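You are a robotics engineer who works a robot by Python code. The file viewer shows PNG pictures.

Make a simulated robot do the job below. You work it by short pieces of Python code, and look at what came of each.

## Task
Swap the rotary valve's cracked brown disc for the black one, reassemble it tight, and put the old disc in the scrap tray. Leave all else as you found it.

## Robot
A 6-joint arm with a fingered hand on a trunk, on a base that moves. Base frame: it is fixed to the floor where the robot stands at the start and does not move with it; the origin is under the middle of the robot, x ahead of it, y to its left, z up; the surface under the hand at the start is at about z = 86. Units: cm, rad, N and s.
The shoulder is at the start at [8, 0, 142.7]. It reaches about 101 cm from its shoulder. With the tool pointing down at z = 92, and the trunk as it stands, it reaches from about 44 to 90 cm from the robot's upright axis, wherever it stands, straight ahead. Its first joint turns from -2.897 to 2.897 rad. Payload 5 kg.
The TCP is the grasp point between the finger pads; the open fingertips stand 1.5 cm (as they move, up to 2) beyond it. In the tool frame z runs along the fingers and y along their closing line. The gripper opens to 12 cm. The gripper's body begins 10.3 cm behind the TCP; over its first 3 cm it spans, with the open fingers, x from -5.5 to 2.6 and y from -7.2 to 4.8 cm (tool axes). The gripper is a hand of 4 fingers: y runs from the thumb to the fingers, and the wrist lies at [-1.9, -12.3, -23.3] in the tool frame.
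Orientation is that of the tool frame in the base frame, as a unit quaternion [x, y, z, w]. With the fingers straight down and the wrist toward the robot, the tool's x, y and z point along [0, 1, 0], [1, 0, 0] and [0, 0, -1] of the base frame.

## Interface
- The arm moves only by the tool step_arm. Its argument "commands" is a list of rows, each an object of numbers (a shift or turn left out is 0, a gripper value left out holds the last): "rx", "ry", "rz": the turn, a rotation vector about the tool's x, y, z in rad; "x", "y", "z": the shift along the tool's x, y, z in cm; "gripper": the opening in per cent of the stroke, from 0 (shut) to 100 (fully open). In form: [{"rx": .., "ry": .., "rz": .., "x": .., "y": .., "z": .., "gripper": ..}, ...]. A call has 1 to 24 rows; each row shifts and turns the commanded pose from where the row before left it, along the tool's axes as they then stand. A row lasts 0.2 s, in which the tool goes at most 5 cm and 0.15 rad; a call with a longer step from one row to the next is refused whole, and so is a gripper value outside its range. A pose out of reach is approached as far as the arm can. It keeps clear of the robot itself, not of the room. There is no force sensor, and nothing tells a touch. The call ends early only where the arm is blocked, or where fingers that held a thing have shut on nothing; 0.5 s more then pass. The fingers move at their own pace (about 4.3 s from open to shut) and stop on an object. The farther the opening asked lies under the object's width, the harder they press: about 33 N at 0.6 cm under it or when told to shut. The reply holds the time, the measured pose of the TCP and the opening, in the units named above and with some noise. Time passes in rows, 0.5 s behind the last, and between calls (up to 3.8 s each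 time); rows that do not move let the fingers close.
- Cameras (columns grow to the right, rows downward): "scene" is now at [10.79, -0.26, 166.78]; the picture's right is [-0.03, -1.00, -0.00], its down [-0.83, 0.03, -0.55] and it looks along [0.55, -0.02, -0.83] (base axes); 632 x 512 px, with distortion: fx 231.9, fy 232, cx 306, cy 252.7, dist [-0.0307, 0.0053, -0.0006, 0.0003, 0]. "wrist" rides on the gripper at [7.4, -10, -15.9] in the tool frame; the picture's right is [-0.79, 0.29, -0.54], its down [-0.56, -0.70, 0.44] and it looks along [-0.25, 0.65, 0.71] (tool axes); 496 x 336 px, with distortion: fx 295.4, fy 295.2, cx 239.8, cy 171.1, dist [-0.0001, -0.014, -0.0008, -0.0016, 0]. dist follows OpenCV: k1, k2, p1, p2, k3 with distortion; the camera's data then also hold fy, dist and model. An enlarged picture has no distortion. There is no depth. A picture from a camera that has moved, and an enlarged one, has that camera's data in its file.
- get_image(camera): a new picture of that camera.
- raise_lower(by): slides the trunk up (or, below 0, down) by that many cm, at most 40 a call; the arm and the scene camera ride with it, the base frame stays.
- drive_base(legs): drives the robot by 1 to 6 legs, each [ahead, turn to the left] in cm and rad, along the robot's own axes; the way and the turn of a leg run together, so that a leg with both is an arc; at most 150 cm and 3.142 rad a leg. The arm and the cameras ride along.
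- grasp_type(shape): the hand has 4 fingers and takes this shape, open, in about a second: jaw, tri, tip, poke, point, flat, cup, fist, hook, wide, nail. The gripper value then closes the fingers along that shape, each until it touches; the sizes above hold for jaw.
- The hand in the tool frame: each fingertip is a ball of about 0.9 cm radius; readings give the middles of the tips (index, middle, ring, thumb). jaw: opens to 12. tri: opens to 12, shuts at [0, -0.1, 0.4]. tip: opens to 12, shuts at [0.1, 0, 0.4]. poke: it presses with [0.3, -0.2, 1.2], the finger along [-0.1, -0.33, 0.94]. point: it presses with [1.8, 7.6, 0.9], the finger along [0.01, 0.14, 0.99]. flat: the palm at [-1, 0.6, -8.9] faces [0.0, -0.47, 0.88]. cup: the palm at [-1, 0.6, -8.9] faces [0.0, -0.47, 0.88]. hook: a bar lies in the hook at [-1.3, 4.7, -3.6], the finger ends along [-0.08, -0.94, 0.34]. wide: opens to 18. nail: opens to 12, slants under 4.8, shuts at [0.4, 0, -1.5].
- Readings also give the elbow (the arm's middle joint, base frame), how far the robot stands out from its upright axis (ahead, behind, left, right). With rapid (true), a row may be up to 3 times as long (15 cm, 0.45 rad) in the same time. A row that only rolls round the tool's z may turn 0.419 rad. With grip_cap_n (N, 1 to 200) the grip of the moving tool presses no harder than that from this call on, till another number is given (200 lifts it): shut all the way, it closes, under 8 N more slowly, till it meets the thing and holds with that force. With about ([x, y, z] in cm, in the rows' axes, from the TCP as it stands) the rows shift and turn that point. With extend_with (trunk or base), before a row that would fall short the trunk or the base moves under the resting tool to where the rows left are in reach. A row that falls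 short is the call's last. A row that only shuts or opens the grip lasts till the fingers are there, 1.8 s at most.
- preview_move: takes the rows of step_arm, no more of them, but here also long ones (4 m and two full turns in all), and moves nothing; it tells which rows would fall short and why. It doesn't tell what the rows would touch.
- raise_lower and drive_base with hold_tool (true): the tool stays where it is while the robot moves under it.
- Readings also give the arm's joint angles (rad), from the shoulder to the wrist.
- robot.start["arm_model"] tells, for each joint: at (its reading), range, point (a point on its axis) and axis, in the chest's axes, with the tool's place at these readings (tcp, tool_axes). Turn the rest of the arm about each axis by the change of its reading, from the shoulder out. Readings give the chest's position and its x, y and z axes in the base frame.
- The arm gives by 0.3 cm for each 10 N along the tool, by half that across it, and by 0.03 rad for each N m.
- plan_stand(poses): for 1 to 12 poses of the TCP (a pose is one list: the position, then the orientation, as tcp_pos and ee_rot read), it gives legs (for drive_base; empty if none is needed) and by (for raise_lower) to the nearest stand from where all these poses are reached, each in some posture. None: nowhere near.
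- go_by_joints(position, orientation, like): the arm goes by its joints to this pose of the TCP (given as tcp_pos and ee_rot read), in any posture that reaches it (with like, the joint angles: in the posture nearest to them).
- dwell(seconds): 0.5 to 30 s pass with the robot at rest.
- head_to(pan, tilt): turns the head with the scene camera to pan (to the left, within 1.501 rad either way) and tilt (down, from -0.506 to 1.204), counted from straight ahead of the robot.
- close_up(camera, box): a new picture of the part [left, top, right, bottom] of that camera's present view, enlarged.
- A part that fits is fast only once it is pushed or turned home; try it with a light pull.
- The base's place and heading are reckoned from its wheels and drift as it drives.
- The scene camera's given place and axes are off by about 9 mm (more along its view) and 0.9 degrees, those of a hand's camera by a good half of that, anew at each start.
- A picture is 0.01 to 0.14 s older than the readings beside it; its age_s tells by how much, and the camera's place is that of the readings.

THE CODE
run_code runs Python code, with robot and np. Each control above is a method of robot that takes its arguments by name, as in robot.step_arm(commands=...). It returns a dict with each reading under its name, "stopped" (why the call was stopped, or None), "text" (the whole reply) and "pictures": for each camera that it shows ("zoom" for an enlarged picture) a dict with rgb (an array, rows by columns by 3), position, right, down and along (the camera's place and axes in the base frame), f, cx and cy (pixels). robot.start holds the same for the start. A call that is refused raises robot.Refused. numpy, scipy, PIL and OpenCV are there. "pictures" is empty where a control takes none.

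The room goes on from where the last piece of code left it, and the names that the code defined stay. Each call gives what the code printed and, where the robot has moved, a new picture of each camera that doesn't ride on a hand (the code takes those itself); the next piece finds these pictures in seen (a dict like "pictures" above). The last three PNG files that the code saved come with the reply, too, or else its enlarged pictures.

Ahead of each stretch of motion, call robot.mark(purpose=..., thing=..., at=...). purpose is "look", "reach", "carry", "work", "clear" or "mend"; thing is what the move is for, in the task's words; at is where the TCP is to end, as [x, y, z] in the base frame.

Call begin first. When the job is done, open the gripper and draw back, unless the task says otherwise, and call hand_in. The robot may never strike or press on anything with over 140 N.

Request:
begin()

```text
The code runs in /workdir/runs/start0.
time: 0.0
tcp_pos: [57.8, -48.45, 115.91]
ee_rot: [0.706, 0.708, -0.001, 0.001]
opening: 11.97
shape: jaw
fingertips: [[0.8, 6.76, 0.4], [-1.38, 6.86, 0.55], [-3.63, 6.88, 0.0], [0.0, -6.91, 0.23]]
joint angles: [0.932, 0.901, 0.0, 1.368, 0.52, -1.812, -0.688]
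elbow: [28.57, -27.31, 120.41]
trunk travel left (down, up): [-70.6, 13.4]
robot x, y, heading: [-0.04, 0.26, 0.008]
stands out: [67.0, 29.6, 33.8, 55.9]
chest position: [-0.11, -0.01, 142.68]
chest axes: [[1.0, 0.0, -0.0001], [0.0, 1.0, 0.0002], [0.0001, -0.0002, 1.0]]
head pan, tilt: [-0.03, 0.983]
at 0 s; pictures: scene
```

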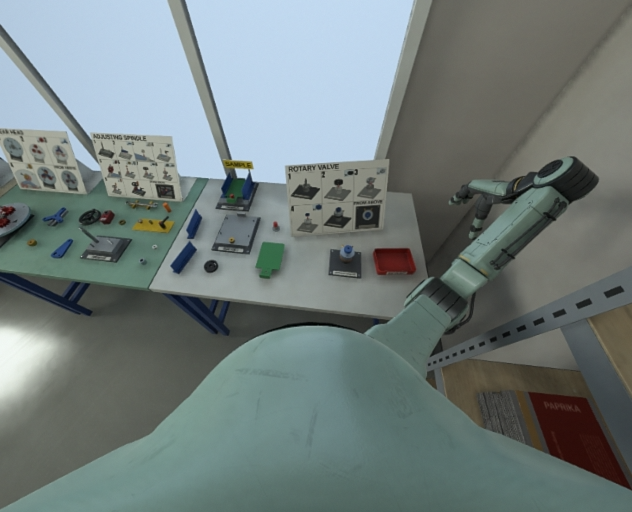

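```python
print(robot.start.keys())
print(robot.start['text'])
print(robot.start['arm_model'])
from PIL import Image
def save(p,name): Image.fromarray(p['rgb'].astype(np.uint8)).save(name)
r=robot.close_up(camera='scene',box=[280,150,400,245]); p=r['pictures']['zoom']; save(p,'a.png'); print({k:v for k,v in p.items() if k!='rgb'},p['rgb'].shape)
r=robot.close_up(camera='scene',box=[315,215,425,295]); p=r['pictures']['zoom']; save(p,'b.png')
r=robot.close_up(camera='scene',box=[160,150,310,300]); p=r['pictures']['zoom']; save(p,'c.png')
```

```text
dict_keys(['stopped', 'text', 'time', 'tcp_pos', 'ee_rot', 'opening', 'shape', 'fingertips', 'joint angles', 'elbow', 'trunk travel left (down, up)', 'robot x, y, heading', 'stands out', 'chest position', 'chest axes', 'head pan, tilt', 'pictures', 'arm_model'])
time: 0.0
tcp_pos: [57.8, -48.45, 115.91]
ee_rot: [0.706, 0.708, -0.001, 0.001]
opening: 11.97
shape: jaw
fingertips: [[0.8, 6.76, 0.4], [-1.38, 6.86, 0.55], [-3.63, 6.88, 0.0], [0.0, -6.91, 0.23]]
joint angles: [0.932, 0.901, 0.0, 1.368, 0.52, -1.812, -0.688]
elbow: [28.57, -27.31, 120.41]
trunk travel left (down, up): [-70.6, 13.4]
robot x, y, heading: [-0.04, 0.26, 0.008]
stands out: [67.0, 29.6, 33.8, 55.9]
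chest position: [-0.11, -0.01, 142.68]
chest axes: [[1.0, 0.0, -0.0001], [0.0, 1.0, 0.0002], [0.0001, -0.0002, 1.0]]
head pan, tilt: [-0.03, 0.983]
{'at': [0.93148, 0.90007, 0.0, 1.36834, 0.51976, -1.81113, -0.68731], 'range': [[-2.86234, 2.86234], [-1.15192, 2.16421], [0.0, 0.0], [0.03491, 2.56563], [-2.86234, 2.86234], [-2.00713, 2.00713], [-3.00197, 3.00197]], 'point': [[7.99, 0.03, 10.51], [7.99, 0.03, 0.01], [13.7, -7.65, -7.58], [28.45, -27.5, -22.26], [34.91, -36.18, -18.24], [45.48, -50.4, -3.39], [49.69, -50.4, -8.98]], 'axis': [[0.0001, -0.0002, -1.0], [-0.8025, -0.5967, 0.0], [0.0, 0.0, 0.0], [-0.8025, -0.5967, 0.0], [0.4573, -0.6149, 0.6424], [-0.5061, -0.774, -0.3806], [0.6014, -0.0005, -0.7989]], 'slides': [False, False, False, False, False, False, False], 'tcp': [57.76, -48.47, -26.7], 'tool_axes': [[-0.001, 1.0, -0.0013], [1.0, 0.001, -0.0005], [-0.0005, -0.0013, -1.0]]}
{'position': array([ 10.79,  -0.26, 166.78]), 'right': array([-2.990e-02, -9.996e-01, -2.000e-04]), 'down': array([-0.8319,  0.025 , -0.5544]), 'along': array([ 0.5542, -0.0164, -0.8323]), 'f': 1210.7, 'cx': 136.4, 'cy': 545.7, 'age_s': 0.025} (511, 632, 3)
at 0 s; pictures: a.png, b.png, c.png
```

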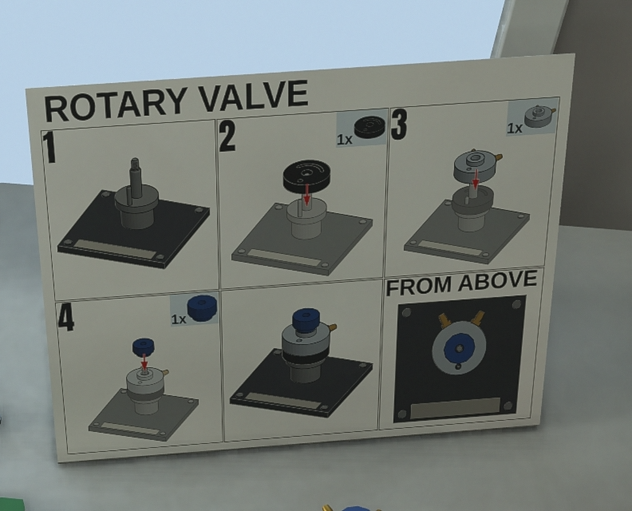

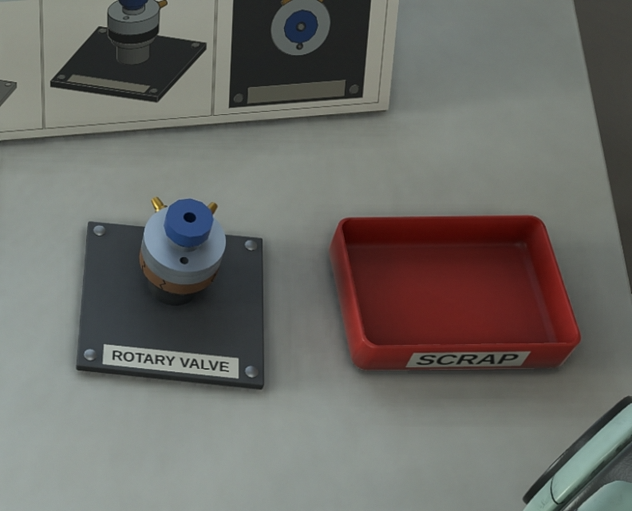

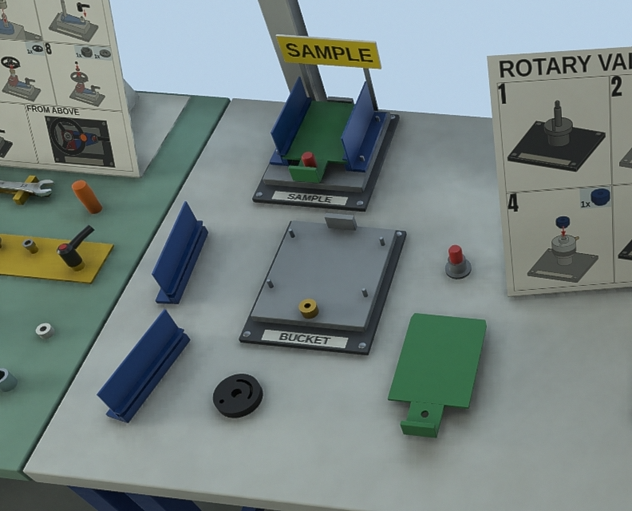

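```python
def zoom(cam,box,name=None):
    r=robot.close_up(camera=cam,box=box); p=r['pictures']['zoom']
    if name: save(p,name)
    return p
ims=[zoom('scene',b)['rgb'] for b in ([286,172,326,204],[320,170,360,202],[351,167,391,199],[286,203,326,235],[320,202,360,234],[349,199,389,231])]
print([i.shape for i in ims])
Image.fromarray(np.vstack([np.hstack(ims[:3]),np.hstack(ims[3:])])).save('a.png')
zv=zoom('scene',[326,240,368,280],'b.png')
zd=zoom('scene',[195,253,227,279],'c.png')
```

```text
[(511, 632, 3), (511, 632, 3), (511, 632, 3), (511, 632, 3), (511, 632, 3), (511, 632, 3)]
at 0 s; pictures: a.png, b.png, c.png
```

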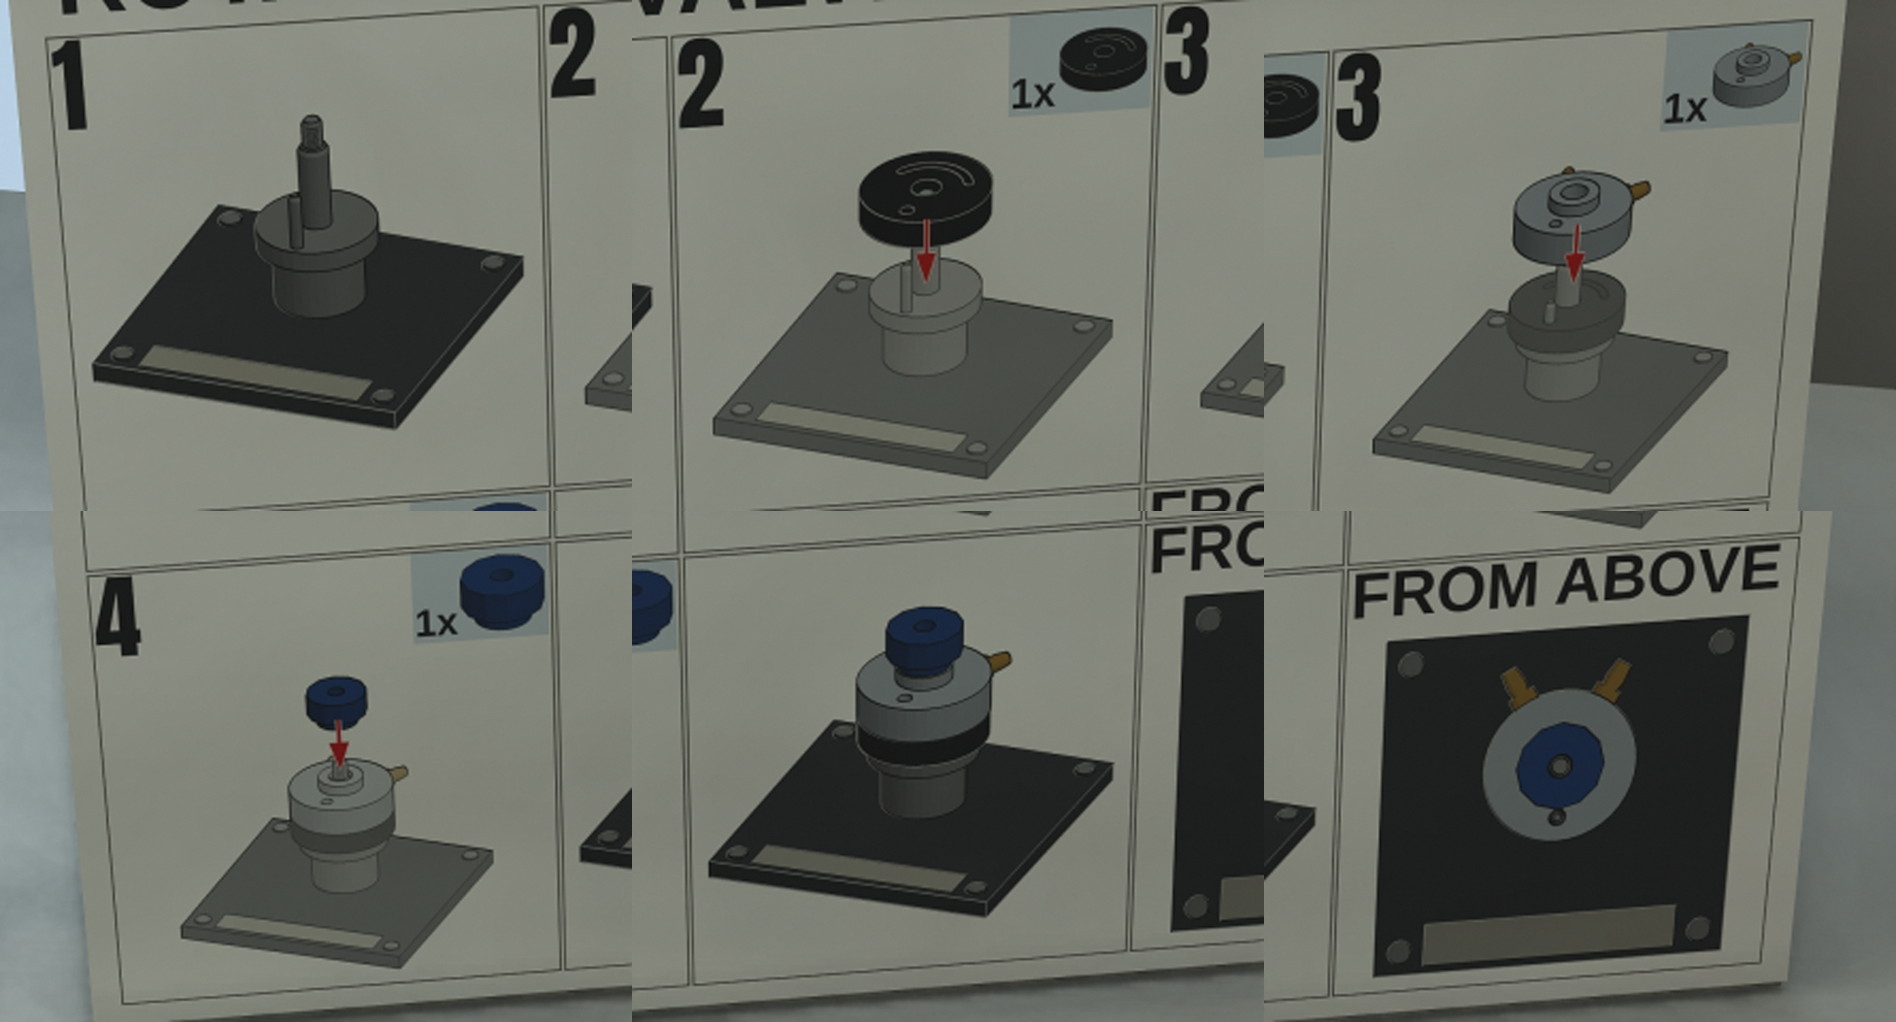

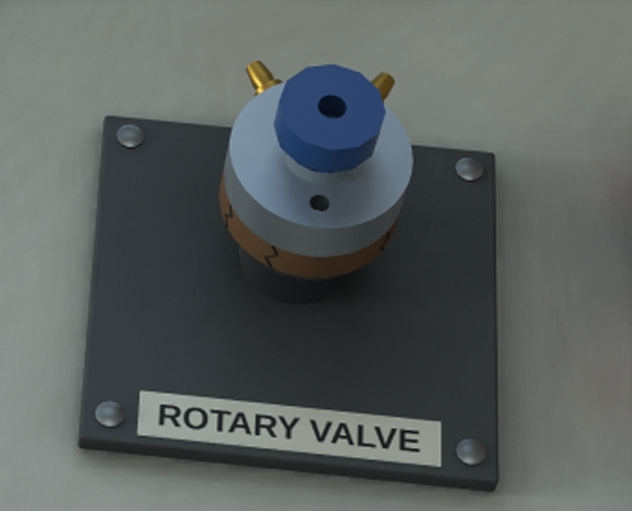

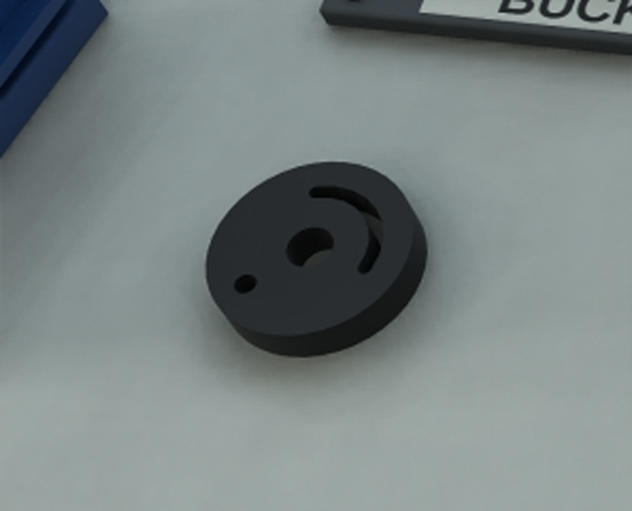

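```python
import cv2
from scipy.spatial.transform import Rotation as Rot
np.set_printoptions(precision=3,suppress=True)
def ray(p,u,v):
    if 'dist' in p and p['dist'] is not None:
        K=np.array([[p['f'],0,p['cx']],[0,p.get('fy',p['f']),p['cy']],[0,0,1]])
        x,y=cv2.undistortPoints(np.array([[[u,v]]],float),K,np.array(p['dist'],float))[0,0]
    else:
        x=(u-p['cx'])/p['f']; y=(v-p['cy'])/p['f']
    d=np.array(p['along'])+x*np.array(p['right'])+y*np.array(p['down'])
    return np.array(p['position']),d/np.linalg.norm(d)
def hit(p,u,v,z):
    o,d=ray(p,u,v); return o+d*(z-o[2])/d[2]
def proj(p,P):
    P=np.atleast_2d(P)-np.array(p['position'])
    c=np.stack([P@np.array(p['right']),P@np.array(p['down']),P@np.array(p['along'])],1)
    if 'dist' in p and p['dist'] is not None:
        K=np.array([[p['f'],0,p['cx']],[0,p.get('fy',p['f']),p['cy']],[0,0,1]])
        return cv2.projectPoints(c,np.zeros(3),np.zeros(3),K,np.array(p['dist'],float))[0][:,0].squeeze()
    return np.stack([p['cx']+p['f']*c[:,0]/c[:,2],p['cy']+p['f']*c[:,1]/c[:,2]],1).squeeze()
for n,uv in dict(bl=(79,448),br=(495,490)).items(): print(n,hit(zv,*uv,86))
for n,uv in dict(bl=(79,438),br=(496,481),tl=(106,116),tr=(495,153)).items(): print(n,hit(zv,*uv,86.8))
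for z in (92,93,94,95,96): print(z,hit(zv,332,106,z),hit(zv,319,203,z))
for uv in [(310,247),(245,284),(206,265),(414,230)]: print(hit(zd,*uv,87.2))
s0=robot.start['pictures']['scene']
print({k:v for k,v in s0.items() if k!='rgb'})
for uv in [(150,290),(208,178),(412,193),(428,280),(395,262),(293,236),(383,229),(390,320)]: print(uv,hit(s0,*uv,86))
r=robot.get_image(camera='wrist'); w=r['pictures']['wrist']; save(w,'a.png'); print({k:v for k,v in w.items() if k!='rgb'})
zoom('scene',[420,130,620,300],'b.png');
```

```text
bl [ 53.718 -10.368  86.   ]
br [ 51.89  -22.959  86.   ]
bl [ 53.638 -10.297  86.8  ]
br [ 51.786 -22.814  86.8  ]
tl [ 65.551 -12.184  86.8  ]
tr [ 63.711 -24.719  86.8  ]
92 [ 62.155 -18.395  92.   ] [ 58.624 -17.538  92.   ]
93 [ 61.468 -18.153  93.   ] [ 57.985 -17.307  93.   ]
94 [ 60.781 -17.91   94.   ] [ 57.345 -17.076  94.   ]
95 [ 60.094 -17.668  95.   ] [ 56.705 -16.845  95.   ]
96 [ 59.407 -17.425  96.   ] [ 56.066 -16.614  96.   ]
[58.766 36.502 87.2  ]
[57.664 38.012 87.2  ]
[58.287 39.182 87.2  ]
[59.218 33.797 87.2  ]
{'position': array([ 10.79,  -0.26, 166.78]), 'right': array([-0.03, -1.  , -0.  ]), 'down': array([-0.832,  0.025, -0.554]), 'along': array([ 0.554, -0.016, -0.832]), 'f': 231.9, 'cx': 306.0, 'cy': 252.7, 'fy': 232.0, 'dist': array([-0.031,  0.005, -0.001,  0.   ,  0.   ]), 'model': 'radial', 'age_s': 0.025}
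(150, 290) [49.19  58.403 86.   ]
(208, 178) [114.425  49.461  86.   ]
(412, 193) [ 99.459 -56.932  86.   ]
(428, 280) [ 50.309 -49.152  86.   ]
(395, 262) [ 58.905 -38.123  86.   ]
(293, 236) [73.565  3.599 86.   ]
(383, 229) [ 76.349 -36.916  86.   ]
(390, 320) [ 35.184 -30.604  86.   ]
{'position': array([ 47.72, -41.06, 131.86]), 'right': array([ 0.288, -0.789,  0.543]), 'down': array([-0.7  , -0.56 , -0.443]), 'along': array([ 0.653, -0.252, -0.714]), 'f': 295.4, 'cx': 239.8, 'cy': 171.1, 'fy': 295.2, 'dist': array([-0.   , -0.014, -0.001, -0.002,  0.   ]), 'model': 'radial', 'age_s': 0.031}
at 0 s; pictures: a.png, b.png
```

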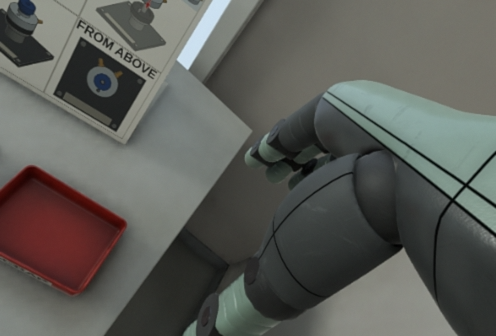

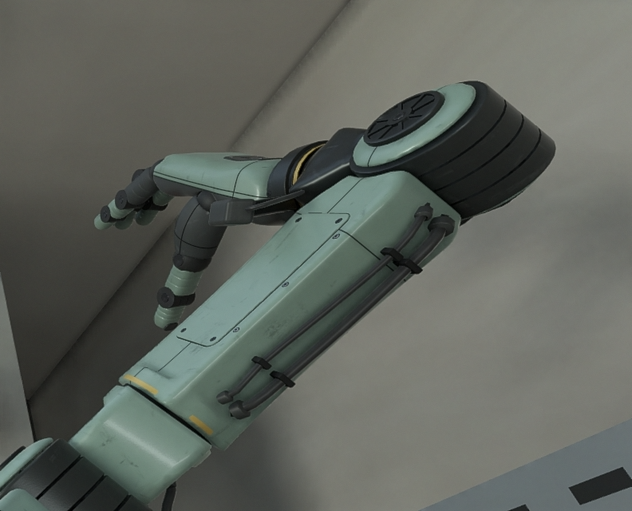

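```python
from scipy.optimize import least_squares
AM=robot.start['arm_model']
q0=np.array(AM['at']); rng=np.array(AM['range']); PT=np.array(AM['point']); AX=np.array(AM['axis'])
T0p=np.array(AM['tcp']); T0R=np.array(AM['tool_axes']).T
chest=np.array(robot.start['chest position'])
def fk(q,ch=None,allp=False):
    ch=chest if ch is None else ch
    R=np.eye(3); t=np.zeros(3); pts=[]
    for i in range(7):
        pts.append(R@PT[i]+t+ch)
        if i==2: continue
        Ri=Rot.from_rotvec(AX[i]/np.linalg.norm(AX[i])*(q[i]-q0[i])).as_matrix()
        ti=PT[i]-Ri@PT[i]
        t=R@ti+t; R=R@Ri
    if allp: return np.array(pts)
    return R@T0p+t+ch, R@T0R
Rdown=np.array([[0,1,0],[1,0,0],[0,0,-1.]]).T
def Ry(yaw): return Rot.from_euler('z',yaw,degrees=True).as_matrix()@Rdown
idx=[0,1,3,4,5,6]
def ik(P,R,qi,ch=None):
    def f(x):
        q=np.zeros(7); q[idx]=x; p,r=fk(q,ch)
        return np.r_[p-P,30*Rot.from_matrix(r@R.T).as_rotvec()]
    s=least_squares(f,np.clip(qi[idx],rng[idx,0]+1e-3,rng[idx,1]-1e-3),bounds=(rng[idx,0],rng[idx,1]))
    q=np.zeros(7); q[idx]=s.x; return q,np.linalg.norm(s.fun)
for dz in (0,10,-10):
  print('dz',dz)
  for sgn in (1,-1):
    q=q0.copy()
    for y in range(-20,-20+sgn*200,sgn*20):
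        q,e=ik(np.array([60,-17.7,95]),Ry(y),q,chest+[0,0,dz])
        pts=fk(q,chest+[0,0,dz],True)
        print(y,q[idx].round(2),round(e,2),'elbow',pts[3].round(0),'wrist',pts[5].round(0))
```

```text
dz 0
-20 [ 0.37  0.2   1.93  0.01 -1.48 -0.02] 0.0 elbow [ 19.  -4. 104.] wrist [ 48. -15. 118.]
0 [ 0.46  0.24  1.88  0.27 -1.52 -0.39] 0.0 elbow [ 20.  -6. 104.] wrist [ 48. -20. 118.]
20 [ 0.52  0.31  1.77  0.48 -1.62 -0.73] 0.0 elbow [ 22.  -8. 105.] wrist [ 49. -24. 118.]
40 [ 0.55  0.4   1.63  0.62 -1.76 -1.05] 0.0 elbow [ 24. -10. 107.] wrist [ 52. -27. 118.]
60 [ 0.55  0.5   1.46  0.69 -1.9  -1.35] 0.0 elbow [ 28. -12. 109.] wrist [ 56. -29. 118.]
80 [ 0.53  0.61  1.26  0.68 -2.01 -1.66] 0.7 elbow [ 31. -13. 112.] wrist [ 60. -30. 118.]
100 [ 0.48  0.81  0.82  0.57 -2.01 -2.06] 3.61 elbow [ 37. -15. 118.] wrist [ 67. -31. 116.]
120 [ 0.43  1.03  0.39  0.39 -2.01 -2.46] 3.45 elbow [ 42. -15. 125.] wrist [ 72. -29. 116.]
140 [ 0.37  1.12  0.22  0.22 -2.01 -2.79] 2.69 elbow [ 44. -14. 128.] wrist [ 74. -25. 117.]
160 [ 0.29  1.2   0.03  0.04 -1.93 -3.  ] 3.33 elbow [ 46. -11. 132.] wrist [ 75. -20. 117.]
-20 [ 0.37  0.2   1.93  0.01 -1.48 -0.02] 0.0 elbow [ 19.  -4. 104.] wrist [ 48. -15. 118.]
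-40 [ 0.27  0.2   1.92 -0.25 -1.53  0.36] 0.0 elbow [ 20.  -3. 104.] wrist [ 49. -11. 118.]
-60 [ 0.18  0.25  1.86 -0.48 -1.65  0.72] 0.0 elbow [ 21.  -2. 104.] wrist [ 52.  -8. 118.]
-80 [ 0.12  0.33  1.74 -0.63 -1.8   1.04] 0.0 elbow [ 25.  -2. 105.] wrist [ 56.  -6. 118.]
-100 [ 0.1   0.42  1.59 -0.71 -1.97  1.35] 0.0 elbow [ 28.  -2. 107.] wrist [ 60.  -5. 118.]
-120 [ 0.11  0.51  1.39 -0.69 -2.01  1.68] 3.28 elbow [ 31.  -3. 109.] wrist [ 64.  -6. 116.]
-140 [ 0.14  0.85  0.7  -0.54 -2.01  2.18] 6.47 elbow [ 41.  -5. 119.] wrist [ 74. -10. 114.]
-160 [ 0.18  1.08  0.26 -0.34 -2.01  2.59] 4.9 elbow [ 45.  -7. 127.] wrist [ 77. -13. 116.]
-180 [ 0.24  1.2   0.03 -0.15 -1.93  2.91] 3.14 elbow [ 46.  -9. 132.] wrist [ 76. -17. 117.]
-200 [ 0.34  1.21  0.03  0.01 -1.94  3.  ] 5.49 elbow [ 45. -13. 132.] wrist [ 74. -23. 117.]
dz 10
-20 [ 0.37  0.13  1.72  0.01 -1.2  -0.02] 0.0 elbow [ 16.  -3. 113.] wrist [ 48. -15. 118.]
0 [ 0.46  0.17  1.67  0.28 -1.25 -0.47] 0.0 elbow [ 17.  -5. 113.] wrist [ 48. -20. 118.]
20 [ 0.52  0.24  1.56  0.49 -1.38 -0.86] 0.0 elbow [ 20.  -7. 114.] wrist [ 49. -24. 118.]
40 [ 0.55  0.35  1.41  0.61 -1.53 -1.2 ] 0.0 elbow [ 23.  -9. 116.] wrist [ 52. -27. 118.]
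60 [ 0.55  0.47  1.23  0.65 -1.68 -1.52] 0.0 elbow [ 26. -11. 118.] wrist [ 56. -29. 118.]
80 [ 0.53  0.59  1.01  0.62 -1.81 -1.84] 0.0 elbow [ 30. -13. 121.] wrist [ 60. -30. 118.]
100 [ 0.48  0.72  0.77  0.52 -1.88 -2.16] 0.0 elbow [ 34. -14. 125.] wrist [ 64. -29. 118.]
120 [ 0.43  0.86  0.49  0.38 -1.89 -2.5 ] 0.0 elbow [ 38. -14. 129.] wrist [ 68. -27. 118.]
140 [ 0.37  1.    0.21  0.2  -1.82 -2.82] 0.33 elbow [ 42. -13. 134.] wrist [ 70. -24. 119.]
160 [ 0.28  0.94  0.36  0.04 -1.92 -3.  ] 2.48 elbow [ 42. -10. 132.] wrist [ 72. -19. 119.]
-20 [ 0.37  0.13  1.72  0.01 -1.2  -0.02] 0.0 elbow [ 16.  -3. 113.] wrist [ 48. -15. 118.]
-40 [ 0.27  0.13  1.71 -0.27 -1.26  0.44] 0.0 elbow [ 17.  -2. 113.] wrist [ 49. -11. 118.]
-60 [ 0.18  0.18  1.65 -0.48 -1.4   0.85] 0.0 elbow [ 19.  -2. 113.] wrist [ 52.  -8. 118.]
-80 [ 0.12  0.27  1.53 -0.61 -1.58  1.2 ] 0.0 elbow [ 22.  -2. 114.] wrist [ 56.  -6. 118.]
-100 [ 0.1   0.37  1.37 -0.66 -1.76  1.52] 0.0 elbow [ 26.  -2. 116.] wrist [ 60.  -5. 118.]
-120 [ 0.11  0.49  1.18 -0.62 -1.9   1.85] 0.0 elbow [ 30.  -2. 119.] wrist [ 64.  -6. 118.]
-140 [ 0.14  0.62  0.96 -0.51 -2.    2.19] 0.0 elbow [ 34.  -4. 122.] wrist [ 68.  -8. 118.]
-160 [ 0.18  0.76  0.69 -0.34 -2.01  2.55] 0.21 elbow [ 38.  -6. 126.] wrist [ 71. -12. 118.]
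-180 [ 0.24  0.9   0.42 -0.15 -1.95  2.89] 0.0 elbow [ 41.  -8. 131.] wrist [ 72. -16. 118.]
-200 [ 0.35  1.08  0.03  0.03 -1.75  3.  ] 4.78 elbow [ 43. -13. 137.] wrist [ 71. -23. 119.]
dz -10
-20 [ 0.37  0.34  2.07  0.01 -1.77 -0.01] 0.0 elbow [24. -6. 96.] wrist [ 48. -15. 118.]
0 [ 0.46  0.37  2.02  0.28 -1.79 -0.31] 0.0 elbow [24. -8. 96.] wrist [ 48. -20. 118.]
20 [ 0.52  0.43  1.91  0.5  -1.86 -0.61] 0.0 elbow [ 26. -10.  97.] wrist [ 49. -24. 118.]
40 [ 0.55  0.51  1.77  0.66 -1.96 -0.89] 0.0 elbow [ 28. -12.  99.] wrist [ 52. -27. 118.]
60 [ 0.55  0.58  1.59  0.76 -2.01 -1.19] 2.2 elbow [ 30. -13. 101.] wrist [ 55. -29. 117.]
80 [ 0.52  0.67  1.34  0.77 -2.01 -1.52] 6.47 elbow [ 32. -14. 103.] wrist [ 61. -30. 114.]
100 [ 0.48  1.23  0.23  0.54 -2.01 -2.14] 7.62 elbow [ 43. -18. 123.] wrist [ 73. -34. 115.]
120 [ 0.43  1.33  0.03  0.39 -2.01 -2.48] 5.62 elbow [ 45. -17. 127.] wrist [ 74. -30. 116.]
140 [ 0.36  1.32  0.03  0.22 -2.01 -2.76] 5.31 elbow [ 46. -14. 126.] wrist [ 76. -26. 115.]
160 [ 0.29  1.32  0.03  0.05 -2.01 -3.  ] 6.24 elbow [ 47. -11. 126.] wrist [ 78. -21. 115.]
-20 [ 0.37  0.34  2.07  0.01 -1.77 -0.01] 0.0 elbow [24. -6. 96.] wrist [ 48. -15. 118.]
-40 [ 0.27  0.34  2.07 -0.26 -1.8   0.29] 0.0 elbow [25. -5. 96.] wrist [ 49. -11. 118.]
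-60 [ 0.18  0.38  2.   -0.5  -1.89  0.59] 0.0 elbow [26. -3. 96.] wrist [ 52.  -8. 118.]
-80 [ 0.12  0.45  1.88 -0.69 -2.01  0.87] 0.0 elbow [29. -3. 98.] wrist [ 56.  -6. 118.]
-100 [ 0.1   0.48  1.74 -0.79 -2.01  1.19] 4.06 elbow [30. -2. 98.] wrist [ 59.  -5. 115.]
-120 [ 0.12  0.53  1.56 -0.8  -2.01  1.52] 8.73 elbow [32. -3. 99.] wrist [ 63.  -6. 113.]
-140 [ 0.14  1.31  0.03 -0.48 -1.99  2.29] 9.27 elbow [ 48.  -6. 126.] wrist [ 80. -10. 115.]
-160 [ 0.19  1.31  0.03 -0.34 -2.01  2.58] 7.25 elbow [ 47.  -8. 126.] wrist [ 79. -14. 115.]
-180 [ 0.24  1.31  0.03 -0.16 -2.01  2.89] 6.48 elbow [ 47. -10. 126.] wrist [ 78. -18. 115.]
-200 [ 0.34  1.31  0.03 -0.   -2.01  3.  ] 7.93 elbow [ 46. -13. 126.] wrist [ 76. -24. 115.]
at 0 s; pictures: none, as the robot has not moved
```

```python
robot.mark(purpose='reach',thing='blue thumb nut of the rotary valve',at=[60,-17.7,95])
r=robot.raise_lower(by=10,hold_tool=True); print(r['text'])
r=robot.grasp_type(shape='tri'); print(r['text'])
last=r
zv2=zoom('scene',[320,252,362,292],'b.png')
print({k:v for k,v in zv2.items() if k!='rgb'})
r=robot.get_image(camera='wrist'); print(r.keys()); print(r['text'])
```

```text
time: 2.0
tcp_pos: [57.91, -48.51, 115.82]
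ee_rot: [0.706, 0.708, -0.001, 0.0]
opening: 11.96
shape: jaw
fingertips: [[0.8, 6.76, 0.4], [-1.38, 6.86, 0.55], [-3.63, 6.88, 0.0], [0.06, -7.03, 0.23]]
joint angles: [0.932, 0.775, 0.0, 1.3, 0.504, -1.642, -0.784]
elbow: [26.6, -25.31, 126.04]
trunk travel left (down, up): [-80.6, 3.4]
robot x, y, heading: [-0.04, 0.26, 0.008]
stands out: [67.0, 29.6, 33.8, 56.0]
chest position: [0.03, -0.1, 152.57]
chest axes: [[1.0, 0.0, 0.0], [0.0, 1.0, 0.0002], [0.0, -0.0002, 1.0]]
head pan, tilt: [-0.03, 0.983]
time: 2.9
tcp_pos: [57.77, -48.53, 115.94]
ee_rot: [0.707, 0.707, -0.001, 0.001]
opening: 11.87
shape: tri
fingertips: [[1.06, 6.82, 0.44], [-1.08, 6.92, 0.47], [-3.17, -0.74, -6.13], [0.06, -7.03, 0.23]]
joint angles: [0.932, 0.775, 0.0, 1.302, 0.504, -1.642, -0.782]
elbow: [26.6, -25.31, 126.04]
trunk travel left (down, up): [-80.6, 3.4]
robot x, y, heading: [-0.04, 0.26, 0.008]
stands out: [67.0, 29.6, 33.8, 56.0]
chest position: [0.03, -0.11, 152.56]
chest axes: [[1.0, 0.0, 0.0], [0.0, 1.0, 0.0002], [0.0, -0.0002, 1.0]]
head pan, tilt: [-0.03, 0.983]
{'position': array([ 10.78,  -0.27, 176.62]), 'right': array([-0.03, -1.  , -0.  ]), 'down': array([-0.832,  0.025, -0.554]), 'along': array([ 0.554, -0.016, -0.832]), 'f': 2956.1, 'cx': -131.4, 'cy': 8.8, 'age_s': 0.048}
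dict_keys(['stopped', 'text', 'taken', 'pictures'])
taken
at 3 s; pictures: scene, b.png
```

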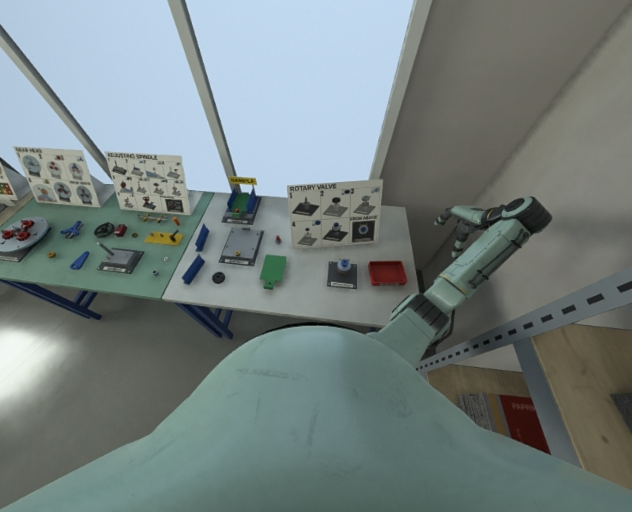

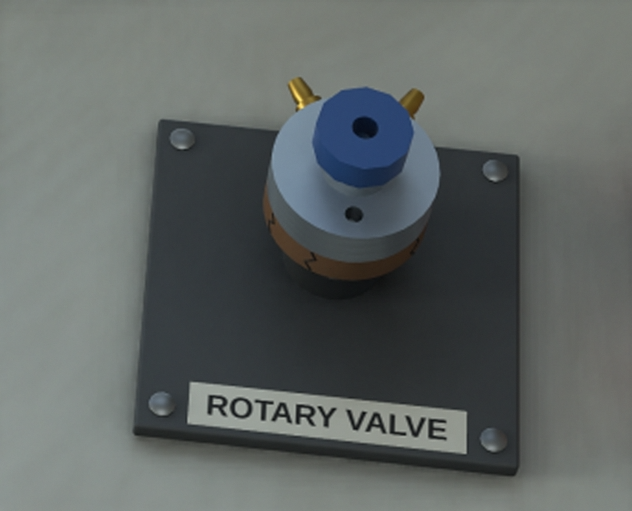

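```python
from scipy.spatial.transform import Slerp
cmdP=np.array([57.8,-48.48,115.92]); cmdR=Ry(0); cmdG=100.; cmdYaw=0.
LOG=[]
def yaw_of(R):
    return np.degrees(np.arctan2(R[1,1],R[0,1]))
def show(r):
    R=Rot.from_quat(r['ee_rot']).as_matrix()
    print('t',r['time'],'pos',r['tcp_pos'],'d',(np.array(r['tcp_pos'])-cmdP).round(2),'yaw %.1f'%yaw_of(R),'rerr',np.degrees(Rot.from_matrix(R@cmdR.T).as_rotvec()).round(2),'open',r['opening'],'stop',r['stopped'])
    ft=np.array(r['fingertips']); print('   tips',ft[0],ft[1],ft[3])
def mkrows(poses,P,R):
    rows=[]
    for (p,Rn,g) in poses:
        d=R.T@(p-P); w=Rot.from_matrix(R.T@Rn).as_rotvec()
        row=dict(x=float(d[0]),y=float(d[1]),z=float(d[2]),rx=float(w[0]),ry=float(w[1]),rz=float(w[2]))
        row={k:v for k,v in row.items() if abs(v)>1e-7}
        if g is not None: row['gripper']=float(g)
        if not row: row={'x':0.}
        rows.append(row); P=p; R=Rn
    return rows
def run(poses,quiet=False,**kw):
    global cmdP,cmdR,cmdG,last,cmdYaw
    for i in range(0,len(poses),24):
        ch=poses[i:i+24]
        r=robot.step_arm(commands=mkrows(ch,cmdP,cmdR),**kw)
        cmdP=np.array(ch[-1][0],float); cmdR=ch[-1][1]; cmdYaw=yaw_of(cmdR)
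        for c in ch:
            if c[2] is not None: cmdG=c[2]
        last=r; LOG.append((cmdP.copy(),cmdR.copy(),{k:v for k,v in r.items() if k!='pictures'}))
        if not quiet or r['stopped']: show(r)
        if r['stopped']: print(r['text']); raise RuntimeError('stopped')
    return r
def path(wps,v=3.5,w=0.14,blend=0):
    # wps: (pos,yaw,grip); straight pieces, corners rounded by 'blend' smoothing passes
    P=cmdP.copy(); Y=cmdYaw; out=[np.r_[P,Y]]; G=[]
    for wp in wps:
        p,y,g=wp[:3]; vv=wp[3] if len(wp)>3 else v
        p=np.array(p,float); n=int(max(1,np.ceil(np.linalg.norm(p-P)/vv-1e-6),np.ceil(abs(np.radians(y-Y))/w-1e-6)))
        for k in range(1,n+1):
            out.append(np.r_[P+(p-P)*k/n,Y+(y-Y)*k/n]); G.append(g)
        P=p;Y=y
    out=np.array(out)
    for _ in range(blend): out[1:-1]=.25*out[:-2]+.5*out[1:-1]+.25*out[2:]
    return [(o[:3],Ry(o[3]),g) for o,g in zip(out[1:],G)]
def wz(P,half=45,name=None):
    w=robot.get_image(camera='wrist')['pictures']['wrist']
    u,v=proj(w,P); hw=half*496/336
    u=np.clip(u,hw,496-hw); v=np.clip(v,half,336-half)
    z=zoom('wrist',[int(u-hw),int(v-half),int(u+hw),int(v+half)],name)
    for p in (w,z): p['tcp']=np.array(last['tcp_pos']); p['R']=Rot.from_quat(last['ee_rot']).as_matrix(); p['tips']=np.array(last['fingertips'])
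    return w,z
r=run(path([([59.5,-19,108],-25,75)]))
print(r.keys(), r['pictures'].keys())
w1,z1=wz([60,-17.7,90],75,'b.png'); save(w1,'a.png')
```

```text
t 5.2 pos [59.44, -19.07, 107.9] d [-0.06 -0.07 -0.1 ] yaw -25.2 rerr [-0.1  -0.06 -0.16] open 8.83 stop None
   tips [1.13 5.36 0.48] [-0.97  5.29  0.54] [-0.06 -5.46  0.32]
dict_keys(['stopped', 'text', 'time', 'tcp_pos', 'ee_rot', 'opening', 'shape', 'fingertips', 'joint angles', 'elbow', "joints allow a turn about the tool's z of", 'trunk travel left (down, up)', 'robot x, y, heading', 'stands out', 'chest position', 'chest axes', 'head pan, tilt', 'pictures']) dict_keys([])
at 5 s; pictures: scene, b.png, a.png
```

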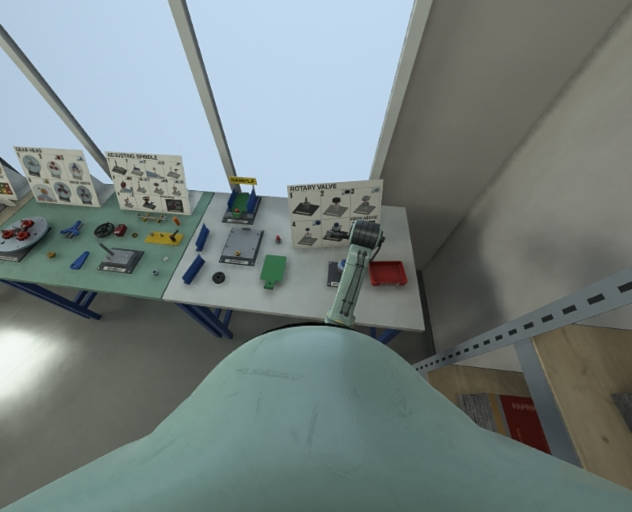

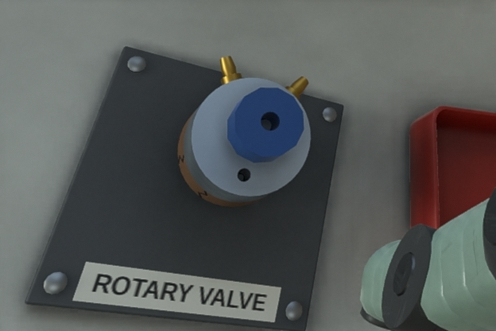

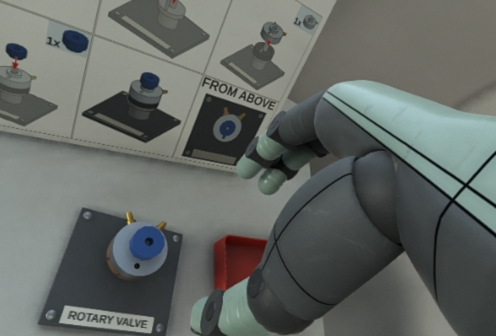

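```python
import time
print(last['text'])
def mosaic(box,S=5,cam='wrist'):
    l,t,rr,b=[int(x) for x in box]
    W,H=(496,336) if cam=='wrist' else (632,512)
    f0,cx0,cy0=(295.4,239.8,171.1) if cam=='wrist' else (231.9,306,252.7)
    l=max(l,0);t=max(t,0);rr=min(rr,W);b=min(b,H)
    tw,th=int(W/S),int(H/S)
    nx=max(1,int(np.ceil((rr-l-6)/(tw-6)))); ny=max(1,int(np.ceil((b-t-6)/(th-6))))
    F=f0*S; CX=(cx0-l)*S; CY=(cy0-t)*S
    acc=np.zeros(((b-t)*S,(rr-l)*S,3)); wt=np.zeros(acc.shape[:2]); metas=[]
    for x in np.linspace(l,rr-tw,nx):
        for y in np.linspace(t,b-th,ny):
            p=zoom(cam,[int(x),int(y),int(x)+tw,int(y)+th]); k=F/p['f']
            M=np.array([[k,0,CX-k*p['cx']],[0,k,CY-k*p['cy']]])
            h_,w_=p['rgb'].shape[:2]
            m=np.minimum.outer(np.minimum(np.arange(h_),np.arange(h_)[::-1]),np.minimum(np.arange(w_),np.arange(w_)[::-1])).clip(0,15).astype(np.float32)
            mm=cv2.warpAffine(m,M,acc.shape[1::-1])
            acc+=cv2.warpAffine(p['rgb'].astype(np.float32),M,acc.shape[1::-1],flags=cv2.INTER_CUBIC,borderMode=cv2.BORDER_REPLICATE)*mm[...,None]; wt+=mm; metas.append(p)
    o={k:np.mean([m[k] for m in metas],0) for k in ('position','right','down','along')}
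    o.update(f=F,cx=CX,cy=CY,rgb=(acc/np.maximum(wt,1e-6)[...,None]).clip(0,255).astype(np.uint8))
    o['sd']=np.std([m['position'] for m in metas],0)
    o['tcp']=np.array(last['tcp_pos']); o['R']=Rot.from_quat(last['ee_rot']).as_matrix(); o['tips']=np.array(last['fingertips']); o['cmdP']=cmdP.copy(); o['cmdR']=cmdR.copy()
    return o
t0=time.time()
m1=mosaic([40,195,200,336]); save(m1,'a.png'); print(time.time()-t0,m1['sd'],m1['position'])
r=run(path([([59.8,-18,104],-68,60)]))
m2=mosaic([50,170,260,336]); save(m2,'b.png')
```

```text
time: 5.2
tcp_pos: [59.44, -19.07, 107.9]
ee_rot: [0.844, 0.536, 0.0, 0.001]
opening: 8.83
shape: tri
fingertips: [[1.13, 5.36, 0.48], [-0.97, 5.29, 0.54], [-3.26, -0.82, -6.54], [-0.06, -5.46, 0.32]]
joint angles: [0.374, 0.229, 0.0, 1.993, -0.042, -1.574, 0.051]
elbow: [20.06, -4.99, 113.96]
joints allow a turn about the tool's z of: [1.222, -1.571]
trunk travel left (down, up): [-80.6, 3.4]
robot x, y, heading: [-0.04, 0.26, 0.008]
stands out: [67.3, 29.6, 33.8, 33.8]
chest position: [0.08, -0.02, 152.54]
chest axes: [[1.0, -0.0001, 0.0], [0.0001, 1.0, -0.0003], [0.0, 0.0003, 1.0]]
head pan, tilt: [-0.03, 0.983]
2.2789430618286133 [0. 0. 0.] [ 53.55  -8.04 123.8 ]
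t 7.0 pos [59.65, -17.94, 104.01] d [-0.15  0.06  0.01] yaw -68.0 rerr [ 0.04 -0.22  0.01] open 7.05 stop None
   tips [1.09 4.33 0.47] [-1.18  4.51  0.53] [ 0.   -4.67  0.35]
at 7 s; pictures: scene, a.png, b.png
```

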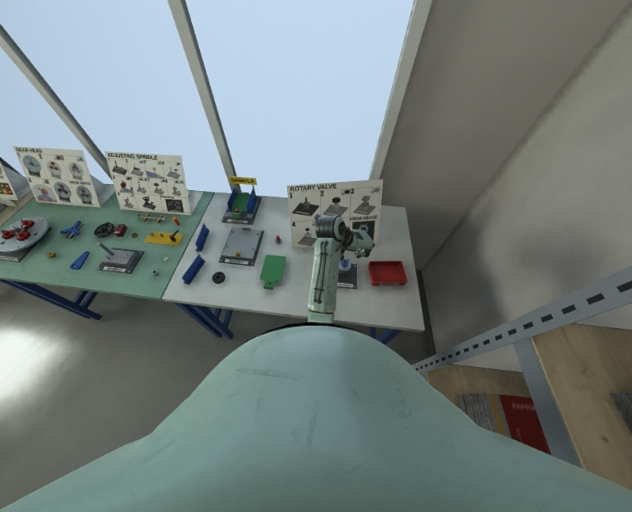

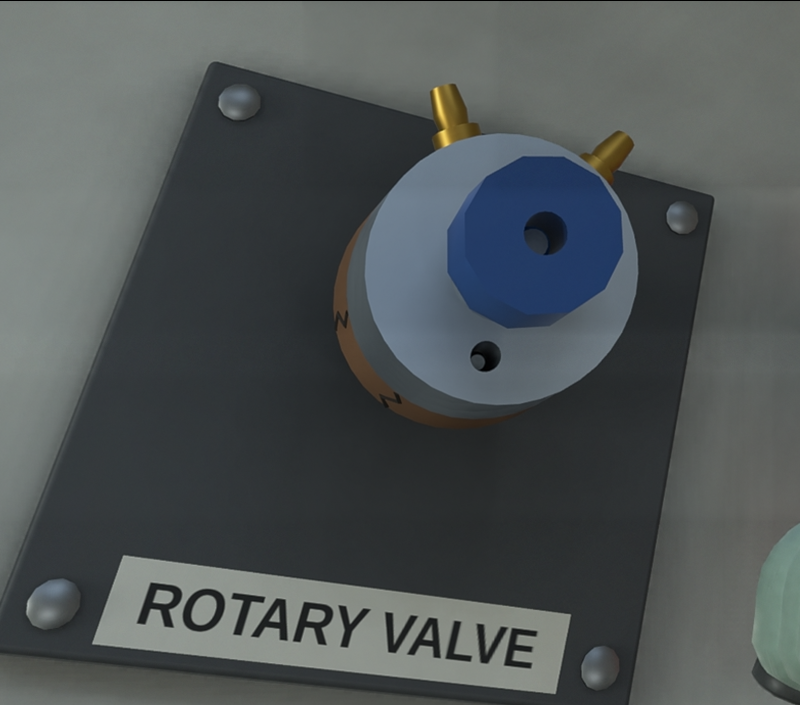

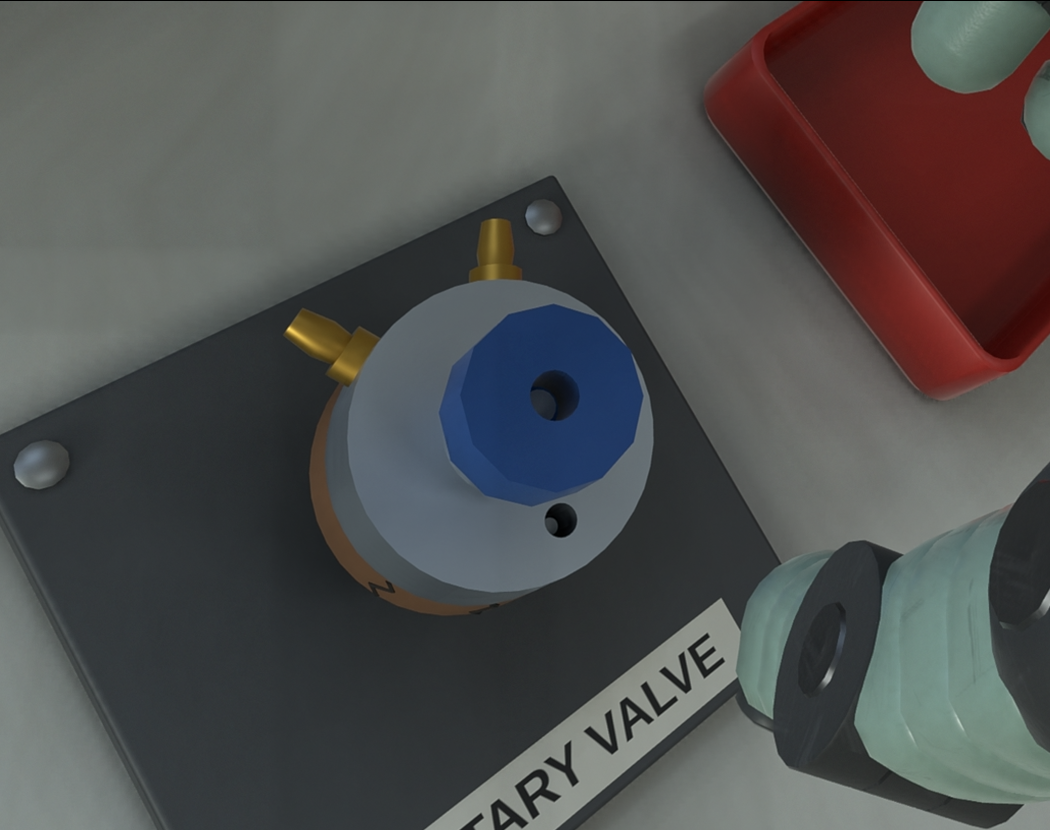

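```python
def tri(obs):
    A=np.zeros((3,3)); b=np.zeros(3); rs=[]
    for p,(u,v) in obs:
        o,d=ray(p,u,v); M=np.eye(3)-np.outer(d,d); A+=M; b+=M@o; rs.append((o,M))
    X=np.linalg.solve(A,b); return X,np.array([np.linalg.norm(M@(X-o)) for o,M in rs])
OBS=[(m1,dict(nut=(545.5,233),pinh=(485.5,356),sTL=(239.5,102),sTR=(682,217),sBL=(53.5,603.5),sBR=(600,667.5),lTL=(123.5,555.5),lTR=(571,614.5),lBL=(93,643),lBR=(555.5,693))),
     (m2,dict(nut=(554.5,395.5),pinh=(561,520),sTL=(42,464.5),sTR=(543.5,216.5),lTR=(721.5,598)))]
for k in OBS[1][1]: print(k,*tri([(p,o[k]) for p,o in OBS]))
print(last['text'])
pv=robot.preview_move(commands=mkrows(path([([60,-17.7,99],-115,45)]),cmdP,cmdR)); print(pv['text'])
```

```text
nut [ 62.006 -16.564  95.815] [0.057 0.057]
pinh [ 60.18  -16.285  93.485] [0.05 0.05]
sTL [ 66.817 -11.745  87.86 ] [0.043 0.043]
sTR [ 65.2   -22.603  87.751] [0.046 0.046]
lTR [ 55.929 -20.302  87.636] [0.043 0.043]
time: 7.0
tcp_pos: [59.65, -17.94, 104.01]
ee_rot: [0.982, 0.191, 0.002, 0.0]
opening: 7.05
shape: tri
fingertips: [[1.09, 4.33, 0.47], [-1.18, 4.51, 0.53], [-3.22, -0.94, -6.52], [0.0, -4.67, 0.35]]
joint angles: [0.161, 0.258, 0.0, 1.819, -0.545, -1.682, 0.853]
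elbow: [21.97, -2.33, 114.0]
joints allow a turn about the tool's z of: [0.698, -2.443]
trunk travel left (down, up): [-80.6, 3.4]
robot x, y, heading: [-0.04, 0.26, 0.008]
stands out: [64.6, 29.6, 33.8, 33.8]
chest position: [0.03, -0.06, 152.54]
chest axes: [[1.0, 0.0, 0.0003], [0.0, 1.0, 0.0], [-0.0003, 0.0, 1.0]]
head pan, tilt: [-0.03, 0.983]
every row is in reach
fingertips at the last pose, as now bent (base frame): [[59.1, -22.2, 98.5], [57.0, -21.3, 98.5], [57.4, -15.6, 105.5], [61.9, -13.6, 98.7]]
at 7 s; pictures: scene
```

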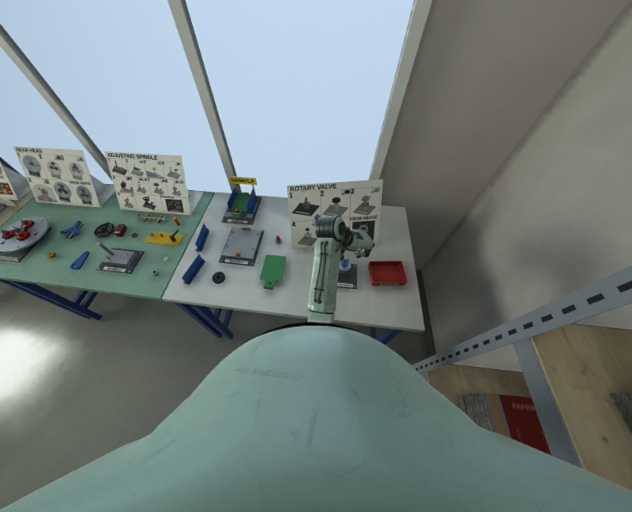

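```python
robot.mark(purpose='reach',thing='blue thumb nut of the rotary valve',at=[61.7,-16.8,95.5])
r=run(path([([61.7,-16.8,99.8],-115,48)]))
print(r["joints allow a turn about the tool's z of"], r['joint angles'], r['chest position'])
m3=mosaic([70,130,310,336]); save(m3,'b.png')
zs3=zoom('scene',[310,225,390,295],'a.png')
```

```text
t 8.7 pos [61.71, -16.8, 99.85] d [0.01 0.   0.05] yaw -115.0 rerr [-0.45  0.1   0.04] open 5.74 stop None
   tips [1.14 3.83 0.52] [-1.16  3.81  0.46] [-0.02 -3.92  0.28]
[0.0, -3.84] [0.082, 0.513, 0.0, 1.292, -0.667, -1.969, 1.71] [0.08, -0.06, 152.54]
at 9 s; pictures: scene, b.png, a.png
```

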